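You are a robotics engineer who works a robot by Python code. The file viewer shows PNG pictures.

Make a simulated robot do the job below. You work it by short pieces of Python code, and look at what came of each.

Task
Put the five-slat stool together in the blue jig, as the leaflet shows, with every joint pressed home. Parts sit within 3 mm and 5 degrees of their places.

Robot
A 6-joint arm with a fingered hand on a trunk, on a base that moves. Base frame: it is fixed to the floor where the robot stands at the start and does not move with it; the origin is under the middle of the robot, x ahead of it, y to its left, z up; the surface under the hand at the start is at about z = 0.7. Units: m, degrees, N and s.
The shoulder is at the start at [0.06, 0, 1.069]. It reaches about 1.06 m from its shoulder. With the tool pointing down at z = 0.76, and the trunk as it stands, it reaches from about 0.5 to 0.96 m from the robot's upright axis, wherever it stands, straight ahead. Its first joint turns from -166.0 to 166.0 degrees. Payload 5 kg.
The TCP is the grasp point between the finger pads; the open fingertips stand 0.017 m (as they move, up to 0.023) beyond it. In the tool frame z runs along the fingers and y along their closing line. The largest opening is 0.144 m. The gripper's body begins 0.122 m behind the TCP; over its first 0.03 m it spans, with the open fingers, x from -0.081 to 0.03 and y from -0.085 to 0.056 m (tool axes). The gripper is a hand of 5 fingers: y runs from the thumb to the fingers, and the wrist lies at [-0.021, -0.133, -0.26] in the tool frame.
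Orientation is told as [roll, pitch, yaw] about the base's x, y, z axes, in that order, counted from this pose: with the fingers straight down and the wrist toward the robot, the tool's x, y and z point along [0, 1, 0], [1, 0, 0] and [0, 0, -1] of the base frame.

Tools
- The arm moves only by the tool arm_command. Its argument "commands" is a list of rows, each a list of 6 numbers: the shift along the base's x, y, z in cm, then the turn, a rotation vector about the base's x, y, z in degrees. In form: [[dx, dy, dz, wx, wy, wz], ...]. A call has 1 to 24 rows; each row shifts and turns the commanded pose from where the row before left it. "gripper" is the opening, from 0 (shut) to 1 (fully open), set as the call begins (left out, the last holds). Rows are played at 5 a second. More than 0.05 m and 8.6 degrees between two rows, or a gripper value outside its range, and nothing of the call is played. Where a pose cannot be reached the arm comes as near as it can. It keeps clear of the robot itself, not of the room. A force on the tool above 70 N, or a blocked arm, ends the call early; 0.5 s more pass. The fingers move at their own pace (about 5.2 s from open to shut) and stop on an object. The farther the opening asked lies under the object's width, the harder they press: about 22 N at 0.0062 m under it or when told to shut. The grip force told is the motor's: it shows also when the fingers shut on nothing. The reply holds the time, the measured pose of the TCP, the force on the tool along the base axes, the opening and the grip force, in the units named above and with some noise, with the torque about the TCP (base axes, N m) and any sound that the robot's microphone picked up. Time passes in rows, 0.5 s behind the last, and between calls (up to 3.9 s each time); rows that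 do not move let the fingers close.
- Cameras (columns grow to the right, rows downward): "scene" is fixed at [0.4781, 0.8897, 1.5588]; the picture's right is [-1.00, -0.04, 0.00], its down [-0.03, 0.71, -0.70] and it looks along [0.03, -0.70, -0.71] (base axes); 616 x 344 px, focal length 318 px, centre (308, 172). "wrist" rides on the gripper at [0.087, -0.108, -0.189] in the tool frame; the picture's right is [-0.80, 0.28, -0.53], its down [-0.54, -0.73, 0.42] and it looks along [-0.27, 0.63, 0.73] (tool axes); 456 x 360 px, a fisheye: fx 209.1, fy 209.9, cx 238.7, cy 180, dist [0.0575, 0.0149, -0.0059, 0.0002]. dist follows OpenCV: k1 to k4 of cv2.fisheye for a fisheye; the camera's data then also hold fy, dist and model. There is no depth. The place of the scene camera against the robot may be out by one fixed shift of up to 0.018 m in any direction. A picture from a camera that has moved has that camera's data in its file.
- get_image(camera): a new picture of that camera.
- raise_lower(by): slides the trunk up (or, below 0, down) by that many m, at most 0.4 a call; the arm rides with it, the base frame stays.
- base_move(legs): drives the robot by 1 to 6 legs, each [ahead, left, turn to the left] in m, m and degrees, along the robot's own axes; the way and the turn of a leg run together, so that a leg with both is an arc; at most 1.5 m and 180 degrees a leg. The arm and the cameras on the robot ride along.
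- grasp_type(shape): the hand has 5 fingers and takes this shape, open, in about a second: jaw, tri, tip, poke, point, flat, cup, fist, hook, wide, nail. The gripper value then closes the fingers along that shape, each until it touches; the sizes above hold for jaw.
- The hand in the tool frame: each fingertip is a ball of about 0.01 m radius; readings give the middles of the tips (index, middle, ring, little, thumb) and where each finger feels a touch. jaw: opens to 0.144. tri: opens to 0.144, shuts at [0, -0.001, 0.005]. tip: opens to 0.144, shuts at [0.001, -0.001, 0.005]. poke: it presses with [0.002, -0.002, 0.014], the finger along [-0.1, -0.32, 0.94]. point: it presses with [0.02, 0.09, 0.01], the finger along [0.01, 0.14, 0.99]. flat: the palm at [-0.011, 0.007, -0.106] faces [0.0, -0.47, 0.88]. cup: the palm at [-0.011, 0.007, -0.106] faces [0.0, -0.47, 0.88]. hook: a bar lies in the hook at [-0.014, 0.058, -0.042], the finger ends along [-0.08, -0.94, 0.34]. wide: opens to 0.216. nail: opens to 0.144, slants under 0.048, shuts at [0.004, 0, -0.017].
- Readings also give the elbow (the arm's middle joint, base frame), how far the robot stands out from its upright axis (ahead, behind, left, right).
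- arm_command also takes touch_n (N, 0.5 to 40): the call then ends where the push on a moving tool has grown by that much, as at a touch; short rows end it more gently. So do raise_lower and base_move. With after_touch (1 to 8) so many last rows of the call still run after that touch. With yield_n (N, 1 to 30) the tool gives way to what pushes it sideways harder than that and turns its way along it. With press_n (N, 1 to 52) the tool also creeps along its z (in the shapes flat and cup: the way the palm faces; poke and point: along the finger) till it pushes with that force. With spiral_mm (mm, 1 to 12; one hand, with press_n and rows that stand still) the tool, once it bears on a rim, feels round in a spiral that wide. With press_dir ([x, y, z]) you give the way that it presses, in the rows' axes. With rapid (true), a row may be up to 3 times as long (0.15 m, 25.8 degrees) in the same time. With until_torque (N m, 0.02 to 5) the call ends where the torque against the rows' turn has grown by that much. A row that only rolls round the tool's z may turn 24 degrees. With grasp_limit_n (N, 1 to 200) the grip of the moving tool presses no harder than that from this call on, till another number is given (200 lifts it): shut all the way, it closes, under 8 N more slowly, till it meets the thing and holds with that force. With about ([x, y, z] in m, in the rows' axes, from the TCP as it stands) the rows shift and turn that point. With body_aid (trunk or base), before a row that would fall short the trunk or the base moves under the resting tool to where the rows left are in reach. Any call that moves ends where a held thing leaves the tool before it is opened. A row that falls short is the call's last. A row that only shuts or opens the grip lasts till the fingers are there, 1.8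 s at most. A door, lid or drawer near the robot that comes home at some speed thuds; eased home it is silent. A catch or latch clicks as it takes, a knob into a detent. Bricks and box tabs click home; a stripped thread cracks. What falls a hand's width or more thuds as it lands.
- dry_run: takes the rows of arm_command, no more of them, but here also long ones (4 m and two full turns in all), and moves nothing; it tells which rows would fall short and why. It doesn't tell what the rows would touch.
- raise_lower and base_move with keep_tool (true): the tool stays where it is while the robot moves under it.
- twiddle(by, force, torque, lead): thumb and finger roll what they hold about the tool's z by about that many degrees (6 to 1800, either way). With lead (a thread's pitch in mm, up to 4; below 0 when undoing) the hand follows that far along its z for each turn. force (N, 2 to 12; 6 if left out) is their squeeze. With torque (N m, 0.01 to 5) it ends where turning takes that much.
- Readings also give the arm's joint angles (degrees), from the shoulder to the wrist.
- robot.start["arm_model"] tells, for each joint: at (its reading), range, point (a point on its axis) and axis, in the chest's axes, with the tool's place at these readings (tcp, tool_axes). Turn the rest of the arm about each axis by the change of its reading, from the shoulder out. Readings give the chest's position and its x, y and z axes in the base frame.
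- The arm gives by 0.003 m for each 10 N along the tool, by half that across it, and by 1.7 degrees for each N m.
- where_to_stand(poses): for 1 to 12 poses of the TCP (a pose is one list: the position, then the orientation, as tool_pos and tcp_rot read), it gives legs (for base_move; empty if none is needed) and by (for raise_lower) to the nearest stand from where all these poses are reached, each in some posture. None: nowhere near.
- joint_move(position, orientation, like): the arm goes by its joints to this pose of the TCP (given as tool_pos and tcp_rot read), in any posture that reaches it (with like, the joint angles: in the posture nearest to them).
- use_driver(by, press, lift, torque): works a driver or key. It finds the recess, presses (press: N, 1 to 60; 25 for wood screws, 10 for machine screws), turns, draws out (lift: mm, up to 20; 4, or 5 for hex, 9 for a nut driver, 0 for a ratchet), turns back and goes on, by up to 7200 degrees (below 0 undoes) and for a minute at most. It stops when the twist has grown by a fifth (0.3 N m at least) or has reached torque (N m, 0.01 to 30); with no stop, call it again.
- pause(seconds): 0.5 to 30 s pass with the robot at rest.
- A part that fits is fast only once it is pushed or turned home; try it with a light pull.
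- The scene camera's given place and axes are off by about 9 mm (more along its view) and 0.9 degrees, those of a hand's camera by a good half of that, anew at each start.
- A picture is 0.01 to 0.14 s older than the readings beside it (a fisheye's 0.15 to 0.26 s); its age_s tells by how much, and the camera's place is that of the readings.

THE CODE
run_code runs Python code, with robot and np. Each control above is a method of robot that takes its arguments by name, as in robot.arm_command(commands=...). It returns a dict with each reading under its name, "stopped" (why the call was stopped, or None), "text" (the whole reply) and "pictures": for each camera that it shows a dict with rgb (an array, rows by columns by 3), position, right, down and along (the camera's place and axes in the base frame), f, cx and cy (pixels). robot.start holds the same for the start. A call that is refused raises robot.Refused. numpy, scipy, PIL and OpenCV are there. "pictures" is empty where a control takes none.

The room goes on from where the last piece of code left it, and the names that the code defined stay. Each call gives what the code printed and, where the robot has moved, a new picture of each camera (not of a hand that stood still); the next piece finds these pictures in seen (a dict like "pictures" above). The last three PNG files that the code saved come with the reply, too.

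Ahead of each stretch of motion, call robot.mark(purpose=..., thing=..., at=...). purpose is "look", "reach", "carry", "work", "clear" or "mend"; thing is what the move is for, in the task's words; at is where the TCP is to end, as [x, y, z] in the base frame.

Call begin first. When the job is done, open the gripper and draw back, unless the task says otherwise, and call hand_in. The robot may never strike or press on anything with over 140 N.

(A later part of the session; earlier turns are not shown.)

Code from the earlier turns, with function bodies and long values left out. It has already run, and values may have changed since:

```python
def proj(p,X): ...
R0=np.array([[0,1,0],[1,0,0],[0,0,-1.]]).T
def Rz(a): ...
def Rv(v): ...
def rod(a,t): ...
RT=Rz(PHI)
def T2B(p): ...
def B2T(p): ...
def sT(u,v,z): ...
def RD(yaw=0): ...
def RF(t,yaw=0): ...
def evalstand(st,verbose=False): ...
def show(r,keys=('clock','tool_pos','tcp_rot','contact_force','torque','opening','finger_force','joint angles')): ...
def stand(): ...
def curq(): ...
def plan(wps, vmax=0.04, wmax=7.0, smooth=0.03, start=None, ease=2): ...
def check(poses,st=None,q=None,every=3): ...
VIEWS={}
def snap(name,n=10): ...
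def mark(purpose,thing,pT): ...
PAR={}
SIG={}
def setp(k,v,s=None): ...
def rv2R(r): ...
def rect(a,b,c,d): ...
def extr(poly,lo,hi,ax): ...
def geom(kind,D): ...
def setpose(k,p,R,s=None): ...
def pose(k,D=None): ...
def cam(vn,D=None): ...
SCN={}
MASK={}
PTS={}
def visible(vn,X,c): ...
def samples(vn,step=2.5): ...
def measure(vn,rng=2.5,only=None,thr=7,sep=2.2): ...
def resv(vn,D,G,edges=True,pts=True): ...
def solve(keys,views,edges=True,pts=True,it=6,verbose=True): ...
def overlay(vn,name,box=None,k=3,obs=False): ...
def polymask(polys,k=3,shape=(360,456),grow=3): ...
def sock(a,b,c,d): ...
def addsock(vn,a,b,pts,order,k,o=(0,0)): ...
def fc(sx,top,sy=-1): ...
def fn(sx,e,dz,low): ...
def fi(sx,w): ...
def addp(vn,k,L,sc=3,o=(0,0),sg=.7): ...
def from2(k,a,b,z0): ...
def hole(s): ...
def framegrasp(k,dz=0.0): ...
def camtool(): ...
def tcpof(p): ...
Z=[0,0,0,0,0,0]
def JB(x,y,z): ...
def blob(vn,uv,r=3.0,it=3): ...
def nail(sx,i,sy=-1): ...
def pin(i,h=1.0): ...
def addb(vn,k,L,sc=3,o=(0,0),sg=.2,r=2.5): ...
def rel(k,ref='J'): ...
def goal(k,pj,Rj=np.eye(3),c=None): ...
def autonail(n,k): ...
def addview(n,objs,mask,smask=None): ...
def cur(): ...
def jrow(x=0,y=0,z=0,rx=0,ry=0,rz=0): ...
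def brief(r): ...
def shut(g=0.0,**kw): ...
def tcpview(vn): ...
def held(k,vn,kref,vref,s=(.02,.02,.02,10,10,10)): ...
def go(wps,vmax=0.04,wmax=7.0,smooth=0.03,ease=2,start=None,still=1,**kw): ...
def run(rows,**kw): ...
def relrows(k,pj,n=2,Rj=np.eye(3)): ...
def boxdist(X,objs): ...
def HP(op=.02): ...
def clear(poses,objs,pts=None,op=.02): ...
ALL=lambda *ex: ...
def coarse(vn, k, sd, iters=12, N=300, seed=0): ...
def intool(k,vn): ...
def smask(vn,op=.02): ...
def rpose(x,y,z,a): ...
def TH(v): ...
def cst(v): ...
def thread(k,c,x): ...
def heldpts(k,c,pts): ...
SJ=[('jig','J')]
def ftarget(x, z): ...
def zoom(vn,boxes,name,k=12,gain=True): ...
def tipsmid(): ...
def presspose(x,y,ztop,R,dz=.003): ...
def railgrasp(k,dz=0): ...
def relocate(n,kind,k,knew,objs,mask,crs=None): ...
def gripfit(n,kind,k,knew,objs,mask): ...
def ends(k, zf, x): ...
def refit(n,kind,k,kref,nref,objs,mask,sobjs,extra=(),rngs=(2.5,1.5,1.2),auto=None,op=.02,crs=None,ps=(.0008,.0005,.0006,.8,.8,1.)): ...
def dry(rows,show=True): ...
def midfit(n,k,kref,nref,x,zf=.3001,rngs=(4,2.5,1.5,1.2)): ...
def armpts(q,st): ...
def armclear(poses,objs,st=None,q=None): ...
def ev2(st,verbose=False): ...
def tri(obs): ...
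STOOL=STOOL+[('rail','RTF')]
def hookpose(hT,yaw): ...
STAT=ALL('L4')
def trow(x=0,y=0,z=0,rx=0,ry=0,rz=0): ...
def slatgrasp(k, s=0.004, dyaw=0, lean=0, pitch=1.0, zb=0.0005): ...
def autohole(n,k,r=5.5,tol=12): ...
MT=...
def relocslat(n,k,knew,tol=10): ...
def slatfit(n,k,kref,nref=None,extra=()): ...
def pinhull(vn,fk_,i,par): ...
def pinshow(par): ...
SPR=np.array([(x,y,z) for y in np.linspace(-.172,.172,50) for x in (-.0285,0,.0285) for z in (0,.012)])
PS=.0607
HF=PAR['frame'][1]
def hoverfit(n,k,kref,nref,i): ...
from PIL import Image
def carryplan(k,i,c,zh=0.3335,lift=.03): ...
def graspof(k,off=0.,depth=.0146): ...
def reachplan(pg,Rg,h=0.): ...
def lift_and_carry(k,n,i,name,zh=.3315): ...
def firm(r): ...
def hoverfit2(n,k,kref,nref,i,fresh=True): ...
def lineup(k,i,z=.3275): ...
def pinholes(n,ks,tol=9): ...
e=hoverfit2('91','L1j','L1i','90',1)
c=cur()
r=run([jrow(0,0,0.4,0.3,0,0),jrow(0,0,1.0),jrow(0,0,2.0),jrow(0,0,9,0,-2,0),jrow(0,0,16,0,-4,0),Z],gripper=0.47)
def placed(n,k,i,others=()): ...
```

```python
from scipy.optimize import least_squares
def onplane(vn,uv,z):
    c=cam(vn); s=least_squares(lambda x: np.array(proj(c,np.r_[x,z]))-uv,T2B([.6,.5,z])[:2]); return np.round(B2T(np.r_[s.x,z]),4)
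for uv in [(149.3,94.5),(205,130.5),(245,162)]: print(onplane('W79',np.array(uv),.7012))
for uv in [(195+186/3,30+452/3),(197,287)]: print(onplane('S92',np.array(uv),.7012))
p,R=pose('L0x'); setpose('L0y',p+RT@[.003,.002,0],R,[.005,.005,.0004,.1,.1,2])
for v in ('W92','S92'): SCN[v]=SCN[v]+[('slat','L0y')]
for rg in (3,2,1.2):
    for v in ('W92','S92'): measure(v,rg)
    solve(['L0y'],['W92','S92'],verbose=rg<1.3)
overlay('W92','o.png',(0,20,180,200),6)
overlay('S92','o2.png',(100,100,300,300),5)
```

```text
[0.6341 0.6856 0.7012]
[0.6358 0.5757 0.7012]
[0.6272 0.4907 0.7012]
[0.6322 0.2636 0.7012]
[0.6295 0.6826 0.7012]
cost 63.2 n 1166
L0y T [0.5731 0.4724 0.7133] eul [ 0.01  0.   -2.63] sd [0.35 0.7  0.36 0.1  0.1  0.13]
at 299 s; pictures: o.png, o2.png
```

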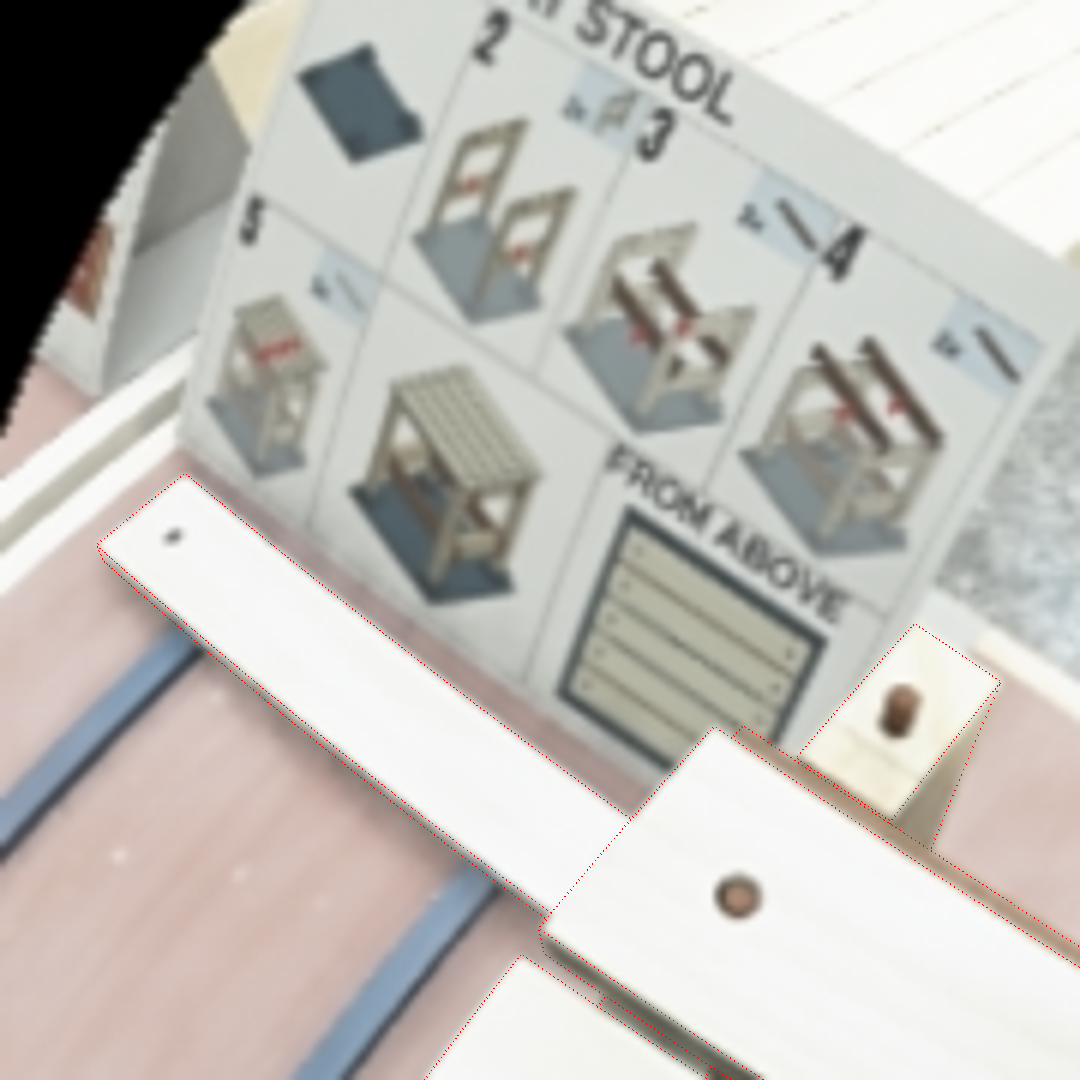

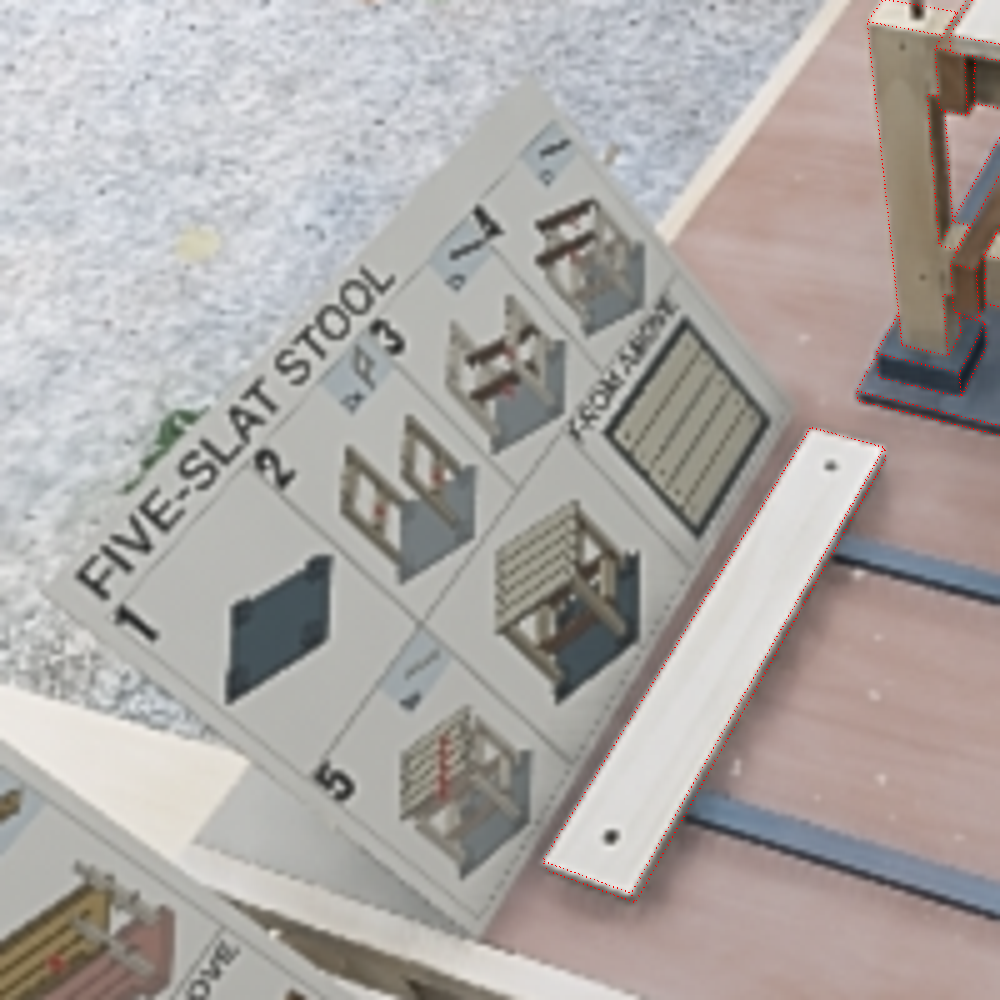

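```python
pg,Rg=graspof('L0y',-.002,depth=.0145); wps=reachplan(pg,Rg,.005)
rows,poses=plan(wps,vmax=.045,smooth=.06,ease=3); rows+=[trow(0,0,-5),Z]; print(len(rows)); cl=clear(poses,STAT+STOOL+[('slat','L0y')],None,.067)[0]; print(cl); ac=armclear(poses,STAT+STOOL); print(ac); check(poses); assert dry(rows) and cl.min()>1 and ac.min()>25
mark('reach','fifth slat',B2T(pg))
r=run(rows); print(r['fingertips'])
relocslat('93','L0y','L0a'); print(intool('L0a','W93'))
```

```text
20
[ 24.  27.  31.  34.  29.  26.  42.  62.  91. 117. 129. 138. 143. 102.  60.  28.   9.   3.]
[244. 245. 247. 248. 245. 239. 231. 223. 210. 194. 174. 153. 134. 116.  98.  85.  78.  74.]
0 [0.465 0.074 1.064] [ 21.  11.  82. -15.  64. -21.] 0.0 0.099 2
3 [0.485 0.17  1.073] [ 10.  13.  77. -23.  65.  -8.] 0.0 0.094 5
6 [0.515 0.294 1.054] [ -2.  22.  69. -32.  65.   6.] 0.0 0.083 5
9 [0.546 0.403 0.999] [-11.  35.  58. -38.  65.  17.] 0.0 0.07 4
12 [0.565 0.458 0.883] [-14.  45.  57. -41.  56.  30.] 0.0 0.069 4
15 [0.571 0.473 0.766] [-15.  53.  60. -44.  46.  42.] 0.0 0.068 3
17 [0.571 0.473 0.733] [-15.  56.  60. -45.  43.  45.] 0.0 0.067 1
t 303.9 J [162.4 416.5  25.7] F [-0.7 -1.   1.2] M [ 0.01 -0.06 -0.08] open 0.0673 0.0 stopped None {'touch': [None, [-0.0116, 0.0716, -0.0049], None, None, None]}
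[[0.0121, 0.0434, 0.006], [-0.0114, 0.0433, 0.0049], [-0.0355, -0.0108, -0.0791], [-0.0515, -0.0122, -0.0877], [0.0, -0.0453, 0.0039]]
holes 2
cost 33.4 n 491
L0a T [0.573  0.4704 0.7131] eul [-0.    0.06 -2.55] sd [0.81 0.74 0.47 0.09 0.09 0.2 ]
nW93 [ 0.0005 -0.0013  0.0006  0.1929 -0.4389  0.2411] sd [0.0008 0.0008 0.0005 0.139  0.1227 0.1846]
moved [-0.7 -1.8 -0.2]
(array([  1.5,  -1.4, -15. ]), array([-0.3 ,  0.87, -0.11]))
at 304 s; pictures: scene, wrist
```

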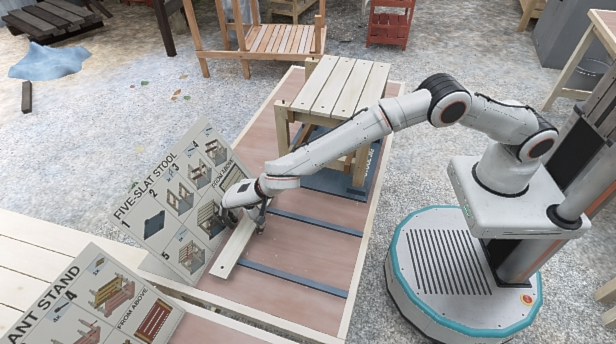

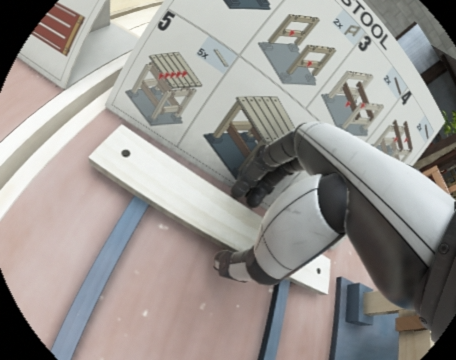

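```python
r=run([trow(0,0,-0.3),Z,Z,Z],gripper=0.0); print(r['fingertips'])
if r['finger_force']<18: r=run([Z,Z])
print(firm(r))
slatfit('94','L0b','L0a')
a=VIEWS['S92']['rgb'].astype(float); b=VIEWS['S94']['rgb'].astype(float)
box=(95,100,305,300)
ims=[np.array(Image.fromarray(x.astype(np.uint8)).crop(box).resize((210*3,200*3),Image.BICUBIC)) for x in (b,np.clip(128+3*(b*a.mean()/b.mean()-a),0,255))]
Image.fromarray(np.hstack(ims)).save('d.png')
```

```text
t 306.2 J [163.  415.3  25. ] F [-0.  -0.1  0.1] M [ 0.02 -0.03  0.04] open 0.047 22.4 stopped None {'touch': [[0.0118, 0.0235, 0.0059], [-0.014, 0.0238, 0.005], None, None, [0.0003, -0.0326, 0.0034]]}
[[0.0122, 0.0309, 0.0062], [-0.013, 0.0314, 0.0064], [-0.0347, -0.009, -0.0915], [-0.0516, -0.0079, -0.0987], [0.0003, -0.0404, 0.0036]]
True
holes 2
cost 30.8 n 503
L0b T [0.5713 0.4705 0.7126] eul [-0.21  1.09 -2.47] sd [0.52 0.69 0.6  0.27 0.27 0.13]
nW94 [ 0.0001 -0.0011  0.0003  0.0029 -0.0379  0.0212] sd [0.0004 0.0007 0.0005 0.1077 0.097  0.1002]
in tool (array([ -2.2,  -1. , -14.4]), array([-0.18,  1.66,  0.11]))
at 306 s; pictures: scene, wrist, d.png
```

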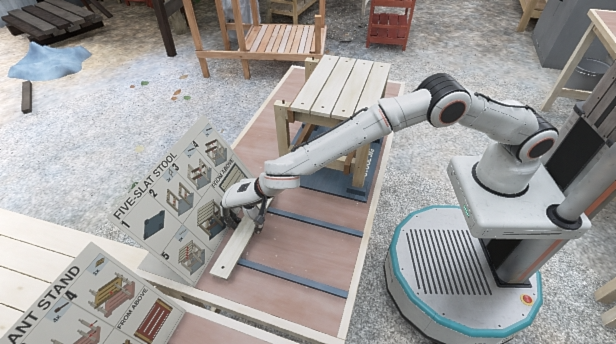

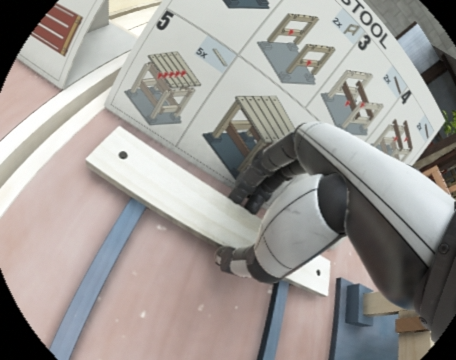

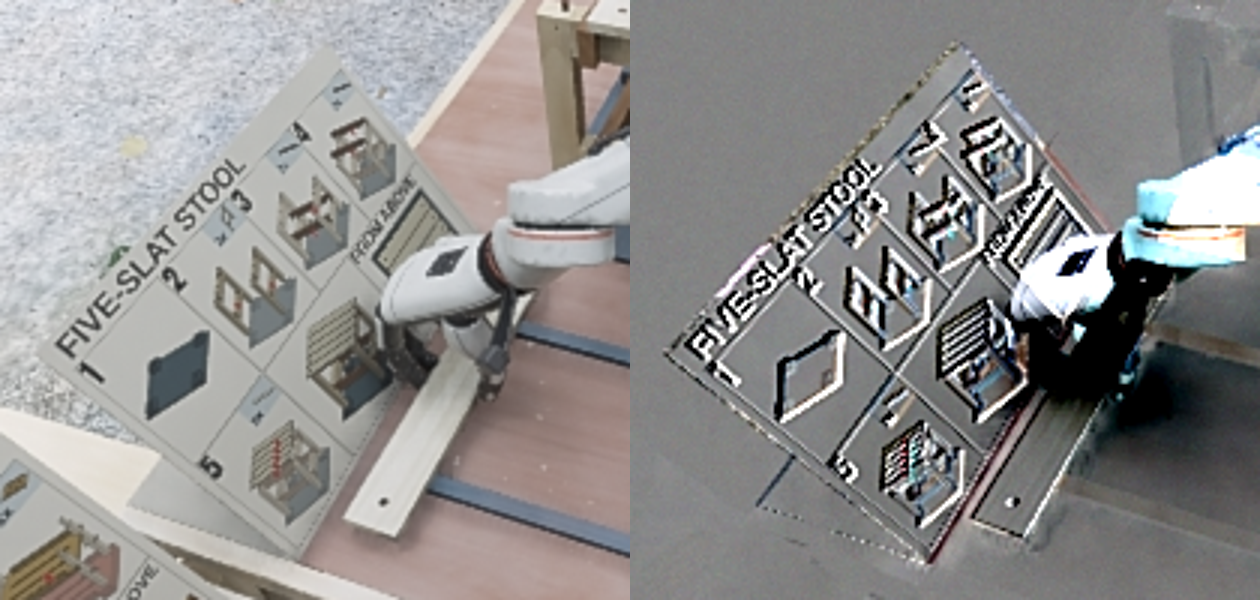

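```python
TILT=11.0
hoverfit=hoverfit2
p,R=pose('L0b'); setpose('L0a',p,R,[.02,.02,.005,3,5,5])
e=lift_and_carry('L0',95,2,'fifth slat',zh=.3325)
overlay('W98','o.png',(10,80,340,360),4)
```

```text
holes 2
cost 30.5 n 504
L0b T [0.5713 0.4705 0.7125] eul [-0.2   1.1  -2.47] sd [0.52 0.69 0.6  0.27 0.27 0.13]
nW95 [ 0.0001 -0.0011  0.0003  0.0032 -0.0353  0.0217] sd [0.0004 0.0007 0.0005 0.1077 0.0969 0.1003]
in tool (array([ -2.2,  -1. , -14.4]), array([-0.17,  1.67,  0.11]))
t 307.0 J [162.9 414.7  38.6] F [ 0.3 -0.4 -0.9] M [ 0.03 -0.01  0.01] open 0.047 22.3 stopped None {'touch': [[0.0122, 0.0254, 0.0063], [-0.0131, 0.024, 0.0044], None, None, [0.0002, -0.0316, 0.0038]]}
[[0.0122, 0.0309, 0.0062], [-0.013, 0.0314, 0.0064], [-0.036, -0.0063, -0.0933], [-0.0513, -0.008, -0.0996], [0.0003, -0.0404, 0.0036]]
holes 2
cost 45.7 n 499
L0c T [0.5711 0.4712 0.724 ] eul [-0.94  0.99 -2.4 ] sd [0.52 0.77 0.66 0.26 0.28 0.13]
nW96 [ 0.0011 -0.0001 -0.0028  0.1636 -0.0902  0.0636] sd [0.0004 0.0007 0.0006 0.1087 0.1009 0.1002]
in tool (array([ -2.2,  -1.2, -14.3]), array([-1.01,  1.62,  0.14]))
21
[160. 159. 161. 167. 166. 168. 175. 183. 184. 174. 147. 112.  83.  55.  44.  41.  40.  35.  29.  19.  13.]
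[59. 70. 73. 72. 78. 80. 69. 68. 66. 61. 51. 42. 40. 38. 37. 36. 34. 29. 23. 13.  7.]
would fall short: row 9 (row 9: the arm is stretched; short by 0.019 m and 0.0 degrees; another posture of the arm reaches the last pose; with body_aid the robot looks for a place from which the rows are in reach)
fingertips at the last pose, as now bent (base frame): [[0.555, -0.085, 1.038], [0.547, -0.108, 1.037], [0.519, -0.126, 1.14], [0.515, -0.141, 1.147], [0.485, -0.075, 1.051]]
Traceback (most recent call last):
  File "code140", line 4, in <module>
    e=lift_and_carry('L0',95,2,'fifth slat',zh=.3325)
  File "code118", line 11, in lift_and_carry
    rows,poses=plan(wps,vmax=.043,smooth=.06,ease=3); print(len(rows)); a,b=clear(poses,STAT+STOOL,heldpts(k+'c',c,SPR),.05); print(a,b,sep='\n'); assert dry(rows) and min(a.min(),b.min())>3
                                                                                                                                                          ^^^^^^^^^^^^^^^^^^^^^^^^^^^^^^^^^^^^
AssertionError
at 307 s; pictures: scene, wrist
```

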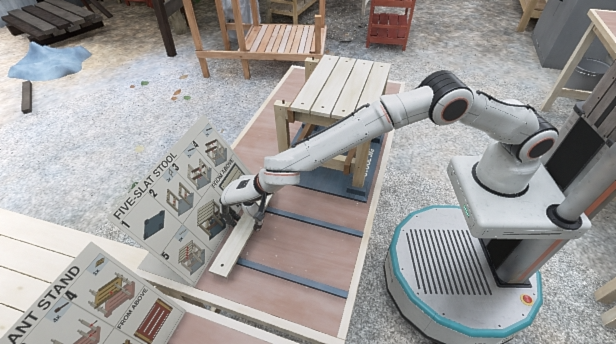

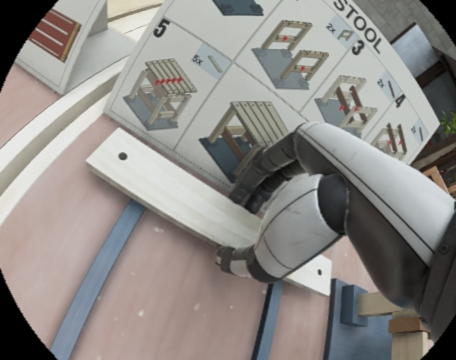

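```python
c=tcpview('W96'); c=(c[0]+[0,0,.002],c[1]); p,R=pose('L0c'); setpose('L0cc',p+[0,0,.002],R,[.02]*3+[5]*3)
wps=carryplan('L0cc',2,c,zh=.3325,lift=.018); w1=B2T(wps[1][0]); wps[1]=(T2B([.512,.462,w1[2]]),c[1])
wps[-1]=(wps[-1][0]-np.array([.0000,-.0012,.0010]),wps[-1][1])
rows,poses=plan(wps,vmax=.043,smooth=.06,ease=3); print(len(rows)); a,b=clear(poses,STAT+STOOL,heldpts('L0cc',c,SPR),.05); print(a,b,sep='\n'); check(poses); assert dry(rows) and min(a.min(),b.min())>3
r=run(rows+[Z]*(3 if len(rows)>24 else min(3,24-len(rows)))); print(r['fingertips'])
e=hoverfit2('98','L0e','L0c','96',2)
overlay('W98','o.png',(10,80,340,360),4)
```

```text
21
[160. 159. 161. 163. 160. 160. 163. 168. 168. 158. 134. 104.  79.  50.  37.  38.  40.  35.  29.  19.  13.]
[59. 70. 71. 67. 72. 77. 64. 61. 58. 53. 46. 40. 39. 37. 36. 36. 34. 29. 23. 13.  7.]
0 [0.573 0.472 0.751] [-15.  54.  61. -45.  44.  44.] 0.0 0.068 1
3 [0.557 0.47  0.844] [-15.  46.  62. -43.  51.  37.] 0.0 0.073 4
6 [0.534 0.466 0.969] [-16.  38.  57. -43.  65.  26.] 0.0 0.069 5
9 [0.515 0.442 1.073] [-15.  35.  48. -44.  79.  14.] 0.0 0.057 4
12 [0.518 0.326 1.08 ] [ -4.  27.  58. -35.  76.   4.] 0.0 0.07 4
15 [0.524 0.199 1.076] [  8.  25.  60. -26.  77. -11.] 0.0 0.074 5
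18 [0.528 0.086 1.064] [ 19.  27.  57. -21.  80. -25.] 0.0 0.071 3
20 [0.528 0.06  1.047] [ 22.  27.  60. -19.  77. -26.] 0.0001 0.074 1
t 312.5 J [126.5   2.9 344.1] F [-0.1 -0.2 -1.2] M [-0.03  0.01 -0.02] open 0.0465 22.0 stopped None {'touch': [[0.012, 0.0238, 0.0061], [-0.0125, 0.0243, 0.0062], None, None, [-0.0003, -0.0323, 0.0049]]}
[[0.0129, 0.0311, 0.0059], [-0.012, 0.031, 0.0061], [-0.0362, -0.0063, -0.093], [-0.0513, -0.008, -0.0996], [0.0003, -0.0404, 0.0036]]
pts 3 5
points only [[0.0, 0.3, 19.7], [0.3, -0.3, 20.0]]
cost 93.1 n 1153
L0e T [0.524  0.0571 1.0346] eul [ 0.92 10.4  -0.66] sd [0.16 0.21 0.34 0.18 0.31 0.06]
nW98 [ 0.0006 -0.0033  0.0023 -0.0559 -0.2579 -0.2815] sd [0.0001 0.0002 0.0003 0.0797 0.1655 0.0283]
rel [121.7  -1.1 332.4] [ 0.92 10.4   0.55] in tool (array([ -2.4,  -0.6, -14.6]), array([-0.37,  1.34,  1.04]))
ends [[-1.1, -0.7, 24.1], [0.9, -1.2, 19.4]]
at 313 s; pictures: scene, wrist, o.png
```

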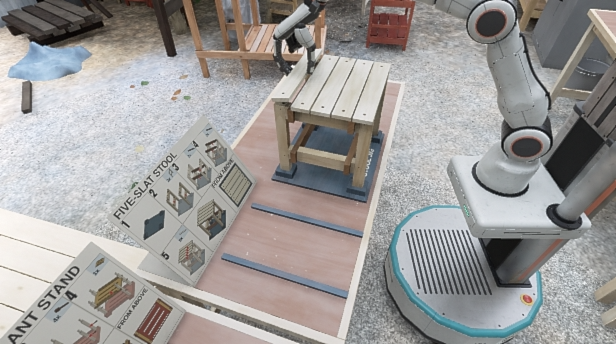

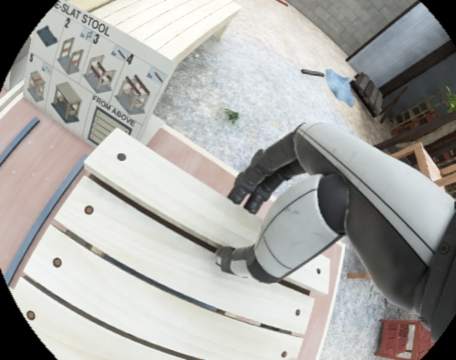

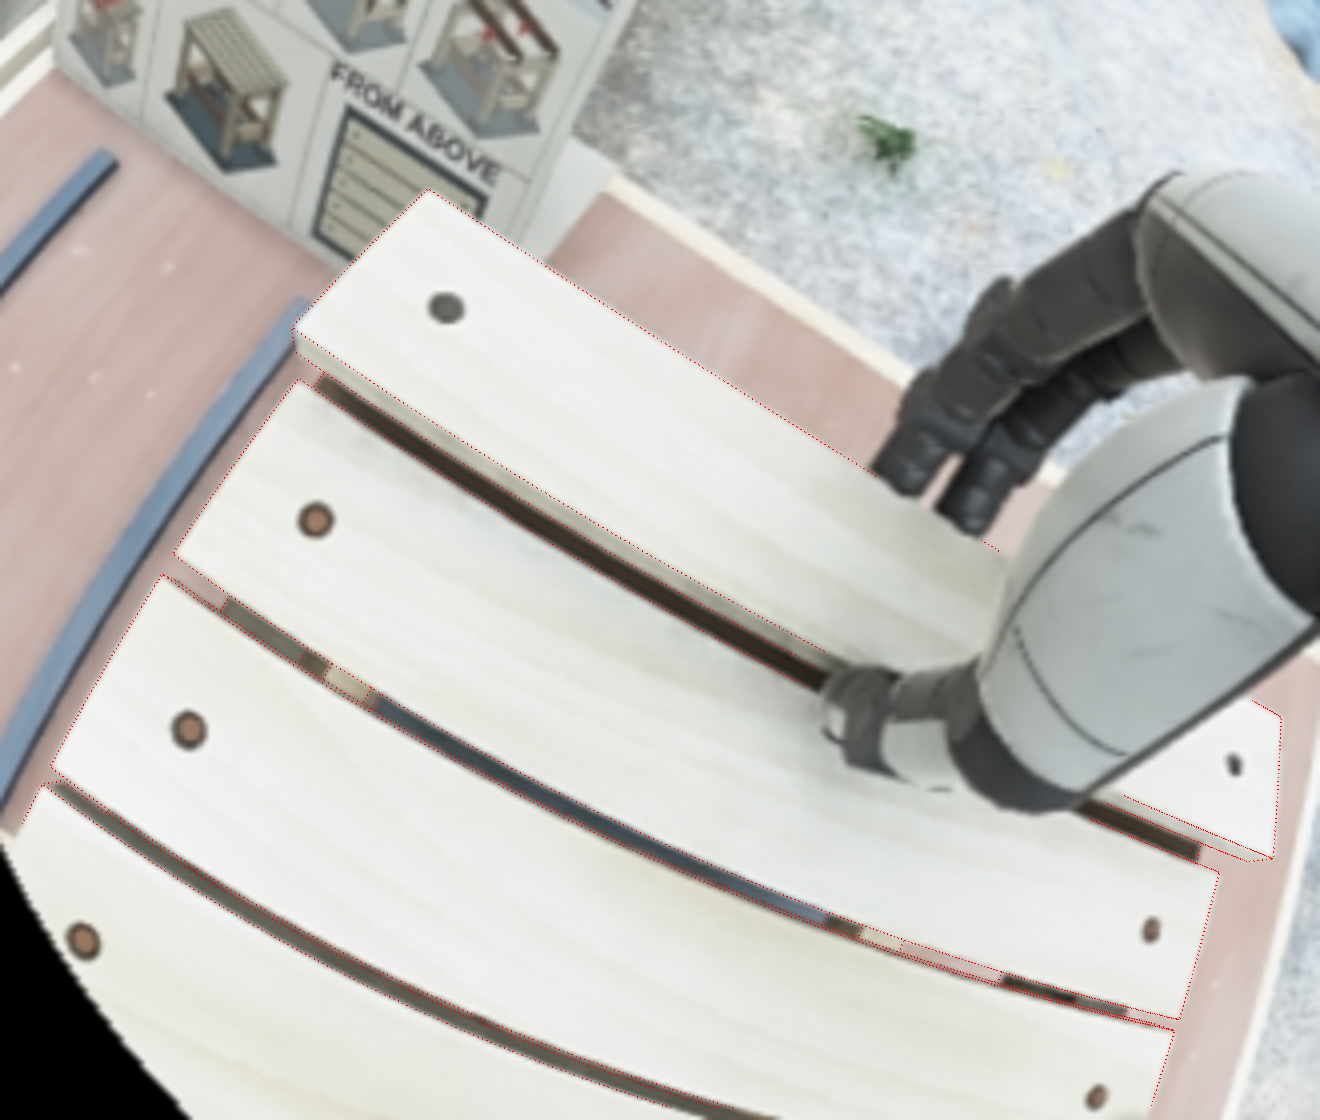

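```python
m,ya,d=ftarget(2*PS,HF+.01)
r=run(relrows('L0e',[m[0]+.0012,m[1]+.0003,.3275],2,Rz(ya)@Rv([-.1,0,0])@Rv([0,TILT,0]))+[Z]*3)
e=hoverfit2('99','L0f','L0e','98',2)
```

```text
t 313.6 J [127.6   5.3 340.2] F [-0.3  0.1 -1.4] M [-0.02  0.03  0.01] open 0.0465 22.0 stopped None {'touch': [[0.0123, 0.0238, 0.0063], [-0.0118, 0.0238, 0.006], None, None, [0.0002, -0.0325, 0.004]]}
pts 3 5
points only [[1.1, 3.1, 14.7], [0.6, 2.5, 16.6]]
cost 80.5 n 1145
L0f T [0.525  0.0605 1.0299] eul [ 0.06 11.03 -1.14] sd [0.15 0.2  0.33 0.18 0.3  0.05]
nW99 [ 0.0001 -0.0017  0.002  -0.2045 -0.2973 -0.2269] sd [0.0001 0.0002 0.0003 0.0756 0.164  0.0275]
rel [122.6   2.3 327.7] [ 0.06 11.02  0.07] in tool (array([ -2.4,  -0.7, -14.6]), array([-0.31,  1.45,  1.04]))
ends [[0.6, 2.8, 17.2], [0.9, 2.2, 16.9]]
at 314 s; pictures: scene, wrist
```

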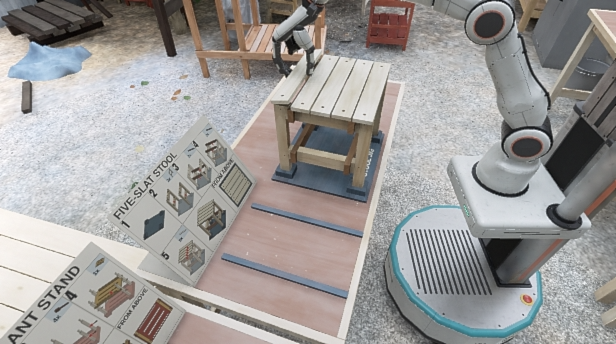

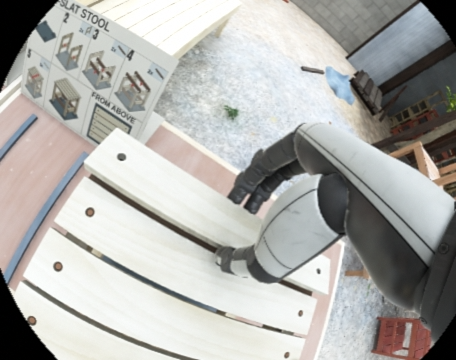

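```python
r=run([jrow(0.4,-1.6,-2.0,-0.1,0,0),Z,Z,Z])
e=hoverfit2('100','L0g','L0f','99',2)
d=e[:,:2]-[[1.2,.6],[1.2,.1]]; print(d)
assert np.abs(d).max()<1.0
r=run([jrow(-d[:,0].mean()*.7,-d[:,1].mean()*.7,-1.5),jrow(0,0,-1.7),jrow(0,0,-1.7),jrow(0,0,-1.5),jrow(0,0,-1.2),Z,Z,Z],touch_n=7); print(r['fingertips'])
e=hoverfit2('101','L0h','L0g','100',2)
```

```text
t 314.6 J [126.9   2.6 338.8] F [-0.   0.2 -1.1] M [ 0.01  0.01 -0.01] open 0.0465 22.3 stopped None {'touch': [[0.0127, 0.024, 0.0066], [-0.0122, 0.0243, 0.0067], None, None, [-0.0005, -0.031, 0.0041]]}
pts 3 5
points only [[1.4, 0.7, 13.6], [1.2, 0.2, 14.6]]
cost 82.8 n 1146
L0g T [0.5254 0.0582 1.0281] eul [ 0.08 10.96 -1.16] sd [0.16 0.21 0.34 0.18 0.31 0.05]
nW100 [ 0.0005 -0.0012  0.0017 -0.1283 -0.3478 -0.2741] sd [0.0001 0.0002 0.0003 0.0747 0.1659 0.0272]
rel [123.1  -0.  325.9] [ 0.08 10.96  0.05] in tool (array([ -2.4,  -0.7, -14.5]), array([-0.32,  1.35,  1.03]))
ends [[1.1, 0.4, 15.5], [1.3, -0.1, 15.0]]
[[-0.1 -0.2]
 [ 0.1 -0.2]]
t 316.3 J [127.1   2.4 335.5] F [ 2.   0.1 -0.6] M [-0.03 -0.04  0.09] open 0.0465 22.7 stopped stopped in row 6: the force on the tool changed by as much as was asked; the commanded pose now lies on the row's line, as far along as the tool got {'touch': [[0.0119, 0.023, 0.0061], [-0.0116, 0.0247, 0.0064], None, None, [0.0001, -0.0313, 0.0035]], 'stopped in row 6': "the force on the tool changed by as much as was asked; the commanded pose now lies on the row's line, as far along as the tool got"}
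[[0.0116, 0.0307, 0.0056], [-0.012, 0.031, 0.0061], [-0.0362, -0.0063, -0.093], [-0.0513, -0.008, -0.0996], [0.0003, -0.0404, 0.0036]]
pts 3 5
points only [[2.2, 0.8, 11.6], [0.7, 0.3, 13.3]]
cost 84.4 n 1142
L0h T [0.5257 0.0587 1.0258] eul [-0.61 10.78 -1.74] sd [0.16 0.2  0.34 0.18 0.3  0.05]
nW101 [ 0.0012 -0.0013  0.0012 -0.1545 -0.3701 -0.3195] sd [0.0001 0.0001 0.0003 0.0748 0.1646 0.0267]
rel [123.4   0.6 323.6] [-0.61 10.78 -0.53] in tool (array([ -2.6,  -0.5, -14.3]), array([-0.86,  1.24,  0.37]))
ends [[2.6, 1.0, 11.4], [0.5, 0.5, 14.4]]
at 316 s; pictures: scene, wrist
```

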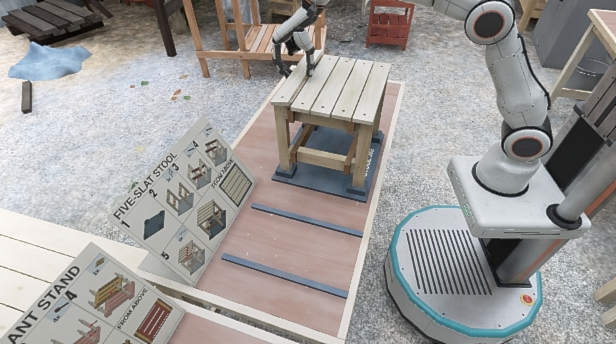

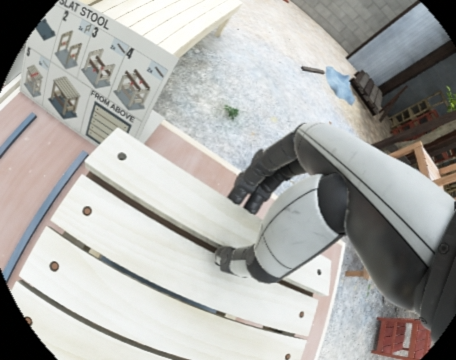

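```python
r=run([jrow(1.5,-0.2,-0.2,0,0,0.1),jrow(0.2,0,-1.0),jrow(0,0,-1.4),jrow(0,0,-1.3),Z,Z,Z],touch_n=7); print(r['fingertips'])
e=hoverfit2('102','L0i','L0h','101',2)
```

```text
t 317.8 J [128.    3.3 332. ] F [-2.3 -1.4  0.5] M [-0.01  0.05  0.08] open 0.0461 21.6 stopped None {'touch': [[0.012, 0.0236, 0.0066], [-0.0121, 0.0248, 0.0061], None, None, [0.0004, -0.0333, 0.0039]]}
[[0.0116, 0.0294, 0.0064], [-0.012, 0.031, 0.0061], [-0.0362, -0.0063, -0.093], [-0.0513, -0.008, -0.0996], [-0.0002, -0.0408, 0.0037]]
pts 3 5
points only [[2.3, 1.1, 5.7], [1.3, 0.7, 11.6]]
cost 90.4 n 1151
L0i T [0.5259 0.0585 1.0227] eul [-0.86 11.15 -1.46] sd [0.15 0.19 0.31 0.17 0.3  0.05]
nW102 [ 0.0013 -0.0018  0.0019 -0.1306 -0.34   -0.281 ] sd [0.0001 0.0001 0.0003 0.0716 0.1606 0.0271]
rel [123.6   0.4 320.5] [-0.86 11.15 -0.24] in tool (array([ -3. ,  -0.7, -14.2]), array([-1.15,  1.41,  0.65]))
ends [[1.9, 0.8, 7.7], [1.5, 0.3, 11.9]]
at 318 s; pictures: scene, wrist
```

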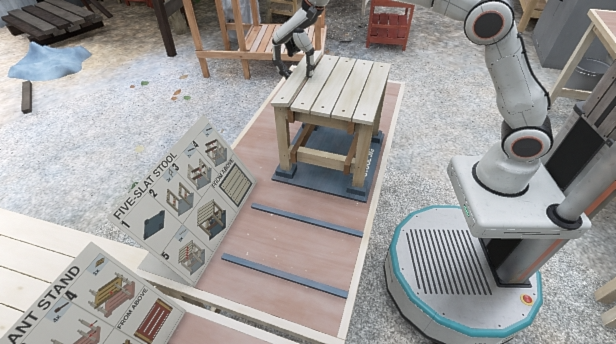

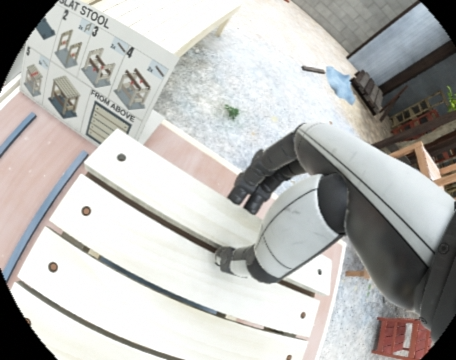

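```python
r=run([jrow(-0.7,-0.3,-0.3,0.8,0,0),Z,Z])
e=hoverfit2('103','L0j','L0i','102',2)
assert e[1][2]<12.3 and e[0][2]<11
c=cur(); mark('clear','fifth slat',B2T(c[0]+[0,0,.028]))
r=run([jrow(0,0,0.4),jrow(0,0,0.8),jrow(0,0,2.0),jrow(0,0,9,0,-2,0),jrow(0,0,16,0,-4,0),Z],gripper=0.45); print(r['fingertips'])
placed('104','P4',2)
overlay('W104','o.png',(10,80,340,360),4)
```

```text
t 318.5 J [127.7   3.1 331.8] F [-2.  -0.8  0. ] M [-0.06  0.06  0.04] open 0.0461 22.0 stopped None {'touch': [[0.0123, 0.0236, 0.0054], [-0.0122, 0.0237, 0.0051], None, None, [0.0009, -0.0337, 0.0048]]}
pts 3 5
points only [[2.1, 0.8, 6.7], [1.3, 0.3, 10.1]]
cost 85.8 n 1147
L0j T [0.5259 0.0584 1.0221] eul [-0.59 10.91 -1.44] sd [0.15 0.19 0.31 0.17 0.3  0.05]
nW103 [ 0.0008 -0.0019  0.0016 -0.0477 -0.4191 -0.3271] sd [0.0001 0.0001 0.0003 0.0731 0.1586 0.0272]
rel [123.5   0.2 319.9] [-0.59 10.91 -0.23] in tool (array([ -2.9,  -0.8, -14.3]), array([-1.49,  1.34,  0.43]))
ends [[2.0, 0.7, 7.9], [1.4, 0.1, 10.7]]
t 321.0 J [128.5   0.6 359.4] F [-0.2 -0.2  0.1] M [ 0.01 -0.05  0.  ] open 0.0638 0.1 stopped None {}
[[0.0119, 0.0421, 0.0059], [-0.0115, 0.0423, 0.0067], [-0.0347, -0.0098, -0.0781], [-0.0508, -0.0122, -0.0879], [0.0009, -0.0447, 0.0047]]
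pts 3
cost 53.5 n 862
P4 T [0.5253 0.0583 1.0141] eul [-0.21  1.39 -1.23] sd [0.25 0.22 0.33 0.2  0.4  0.09]
nW104 [ 0.0009 -0.0019  0.0001 -0.1454  0.0111 -0.3034] sd [0.0002 0.0003 0.0003 0.1228 0.1619 0.0528]
P4 [-0.21  1.39 -0.02] [[1.2, 0.6, 0.7], [1.1, 0.1, 1.7]]
at 321 s; pictures: scene, wrist, o.png
```

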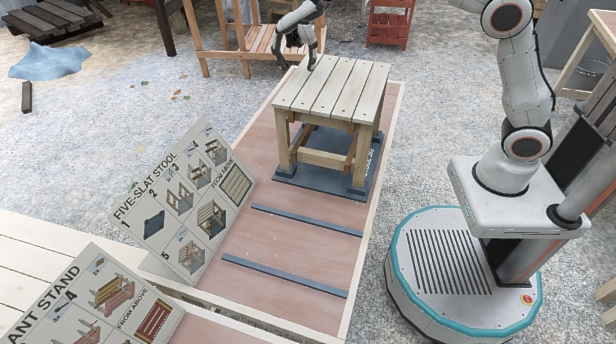

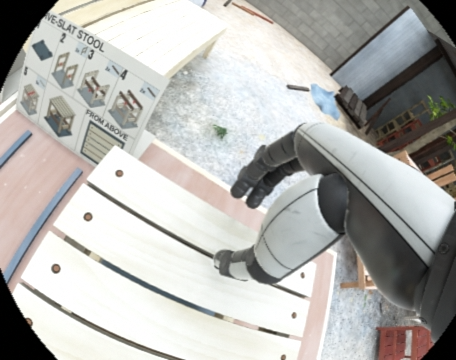

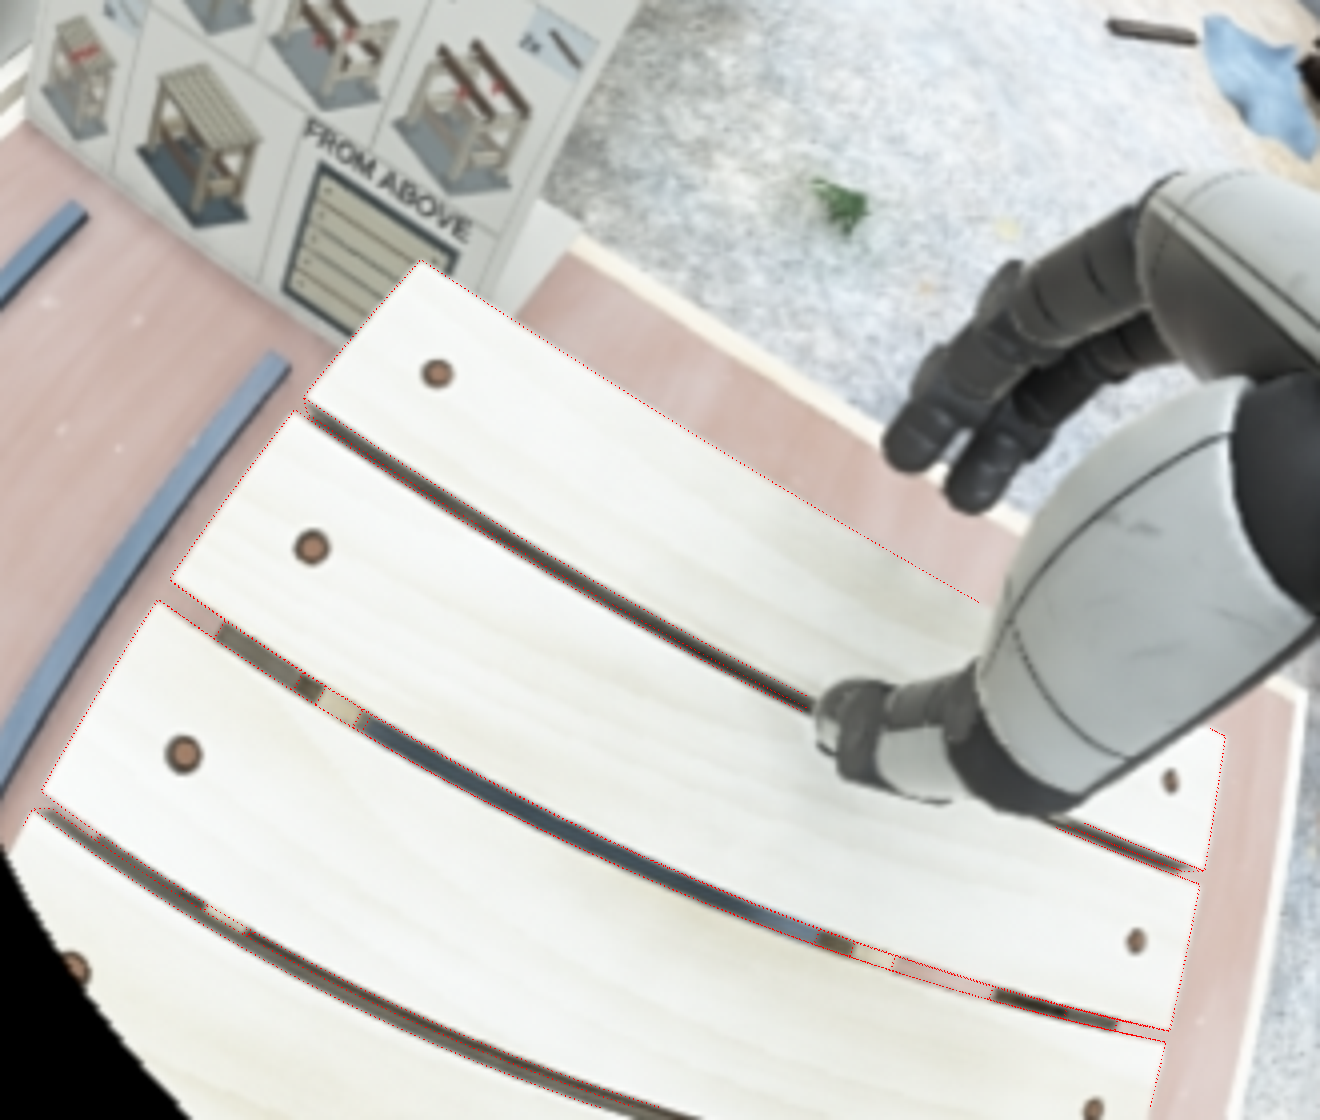

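```python
pJ,RJ=pose('J'); RP=RJ@R0
XS=[-.1209,-.0610,.0005,.0619,.1229]
def pp(j,s,dz): return pJ+RJ@np.array([XS[j]+.003,s*.121,.3238+.0173+dz])
mark('work','fifth slat',B2T(pp(4,1,0)))
rows,poses=plan([(pp(4,1,.016),RP),(pp(4,1,.003),RP)],vmax=.025,smooth=.015,ease=2); print(len(rows)); assert dry(rows+[jrow(0,0,-20)])
r=run(rows,gripper=0.0); print(r['fingertips'])
snap('105')
r=run([Z]*7,press_n=35); print(r['text'])
snap('106')
def sdiff(n1,n2,box=(262,45,400,140),k=6,g=4):
    a=VIEWS['S'+n1]['rgb'].astype(float); b=VIEWS['S'+n2]['rgb'].astype(float)
    ims=[np.array(Image.fromarray(x.astype(np.uint8)).crop(box).resize(((box[2]-box[0])*k,(box[3]-box[1])*k),Image.BICUBIC)) for x in (b,np.clip(128+g*(b*a.mean()/b.mean()-a),0,255))]
    Image.fromarray(np.hstack(ims)).save('d.png')
sdiff('105','106')
```

```text
8
t 323.1 J [124.3 123.5 345.9] F [ 0.3  0.1 -0.1] M [-0.03  0.02 -0.01] open 0.003 0.2 stopped None {}
[[0.0122, 0.0089, 0.0057], [-0.0117, 0.0074, 0.0053], [-0.0347, -0.0098, -0.0781], [-0.0508, -0.0122, -0.0879], [0.0004, -0.0135, 0.0044]]
t 324.8 J [126.1 123.4 339.5] F [ 1.5 -0.7 20.7] M [ 0.16  0.09 -0.03] open 0.0 5.0 stopped None {'touch': [[0.0071, 0.0046, 0.0124], None, None, None, [0.0042, -0.0078, 0.0122]]}
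clock: 324.8
tool_pos: [0.5605, 0.0281, 1.0417]
tcp_rot: [0.4, -1.4, -17.3]
contact_force: [1.8, -1.8, 35.1]
mean force: [1.21, -1.1, 20.72]
torque: [0.18, 0.04, -0.03]
opening: 0.0
finger_force: 5.0
shape: tri
fingertips: [[0.0114, 0.0031, 0.0056], [-0.0128, 0.0057, 0.0043], [-0.0363, -0.0086, -0.0856], [-0.0529, -0.0098, -0.0927], [-0.0005, -0.0077, 0.003]]
touch: [[0.0071, 0.0046, 0.0124], -, -, -, [0.0042, -0.0078, 0.0122]]
joint angles: [9.6, 18.6, 0.0, 76.0, -20.8, 55.4, -4.4]
elbow: [0.0133, 0.1175, 1.2914]
joints allow a turn about the tool's z of: [80.0, -80.0]
trunk travel left (down, up): [-0.378, 0.212]
robot x, y, heading: [-0.2, 0.14, 0.0]
stands out: [0.813, 0.319, 0.319, 0.319]
chest position: [-0.1937, 0.1406, 0.9687]
chest axes: [[1.0, -0.0004, 0.0007], [0.0004, 1.0, -0.0003], [-0.0007, 0.0003, 1.0]]
at 325 s; pictures: scene, wrist, d.png
```

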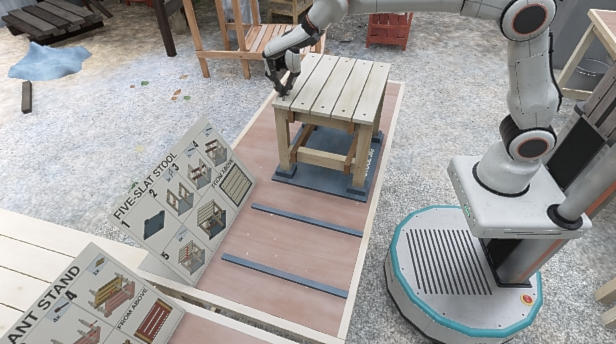

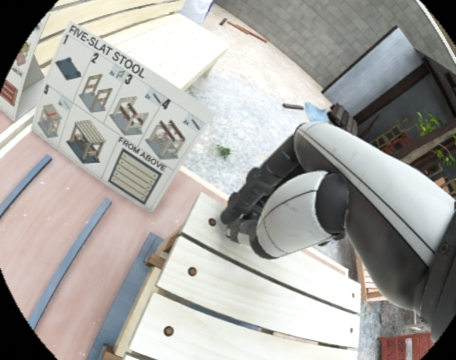

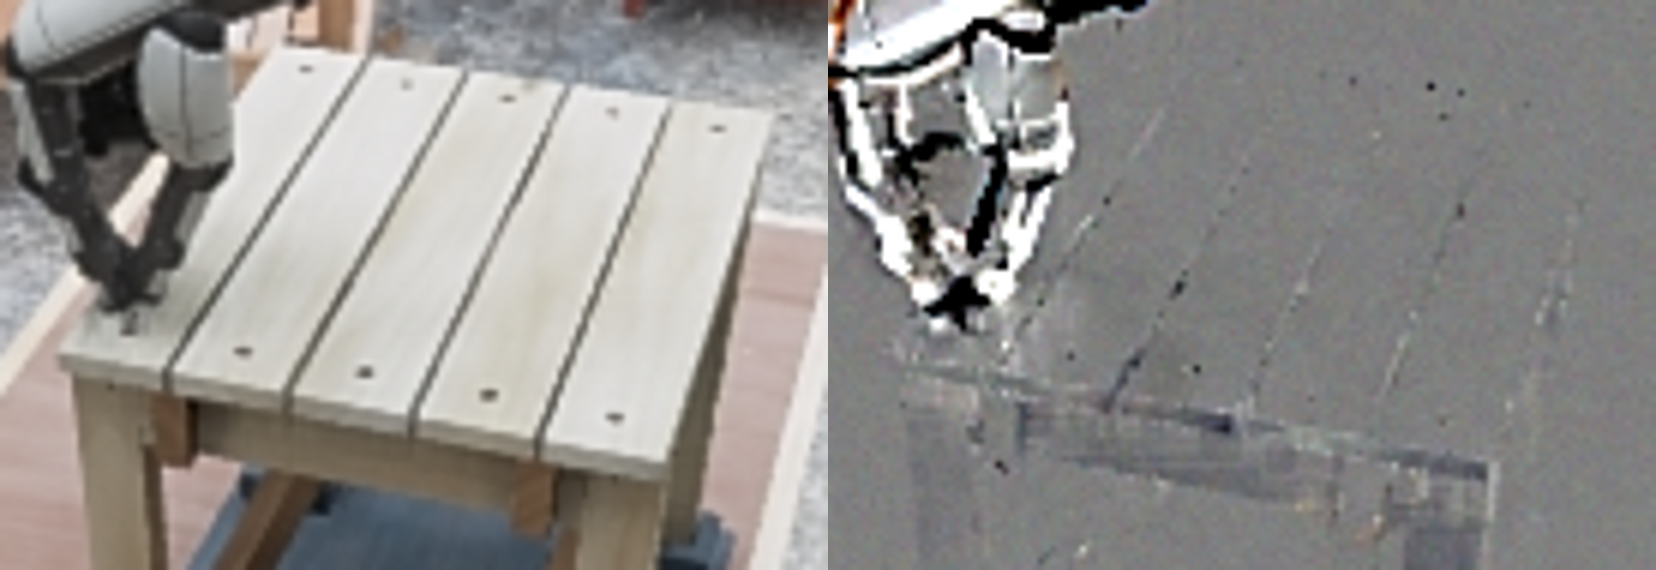

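```python
ims=[np.array(Image.fromarray(VIEWS[v]['rgb']).crop((135,185,245,350)).resize((110*7,165*7),Image.BICUBIC)) for v in ('W105','W106')]
Image.fromarray(np.hstack(ims)).save('z.png')
MS=MT.copy(); MS[195:262,215:280]=1
for n in ('105','106'):
    vn='W'+n; addview(n,STAT+STOOL,MS); SIG['n'+vn][:]=[.003]*3+[.6]*3; PTS[vn]=[]
    print(pinholes(n,['P2','P3','P4'])); solve(['n'+vn],[vn],edges=False,verbose=False)
    sv={k:PAR[k].copy() for k in ('P4',)}
    for rg in (2.5,1.8,1.2): measure(vn,rg); solve(['n'+vn,'P4'],[vn],verbose=rg<1.3)
    print(n,np.array(ends('P4',HF,2*PS)).tolist(),np.round(rel('P4')[1],2))
    for k in sv: PAR[k][:]=sv[k]
overlay('W106','o.png',(100,170,380,360),5)
```

```text
5
cost 40.7 n 467
nW105 [ 0.0021 -0.0003  0.0001 -0.0193  0.4533 -0.1711] sd [0.0001 0.0001 0.0003 0.0504 0.1175 0.042 ]
P4 T [0.5258 0.0572 1.0137] eul [ 0.03  0.79 -1.11] sd [0.47 0.94 1.38 0.47 0.57 0.15]
105 [[1.3, -0.5, 0.9], [1.9, -1.0, 0.7]] [0.03 0.79 0.11]
4
cost 42.8 n 479
nW106 [ 0.0029 -0.0022 -0.001  -0.0892  0.2478 -0.115 ] sd [0.0001 0.0001 0.0003 0.048  0.1108 0.0396]
P4 T [0.5256 0.0579 1.0137] eul [-0.46  1.07 -1.29] sd [0.54 1.85 1.3  0.44 0.62 0.17]
106 [[1.6, 0.2, -0.2], [1.2, -0.3, 2.0]] [-0.46  1.07 -0.08]
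at 325 s; pictures: z.png, o.png
```

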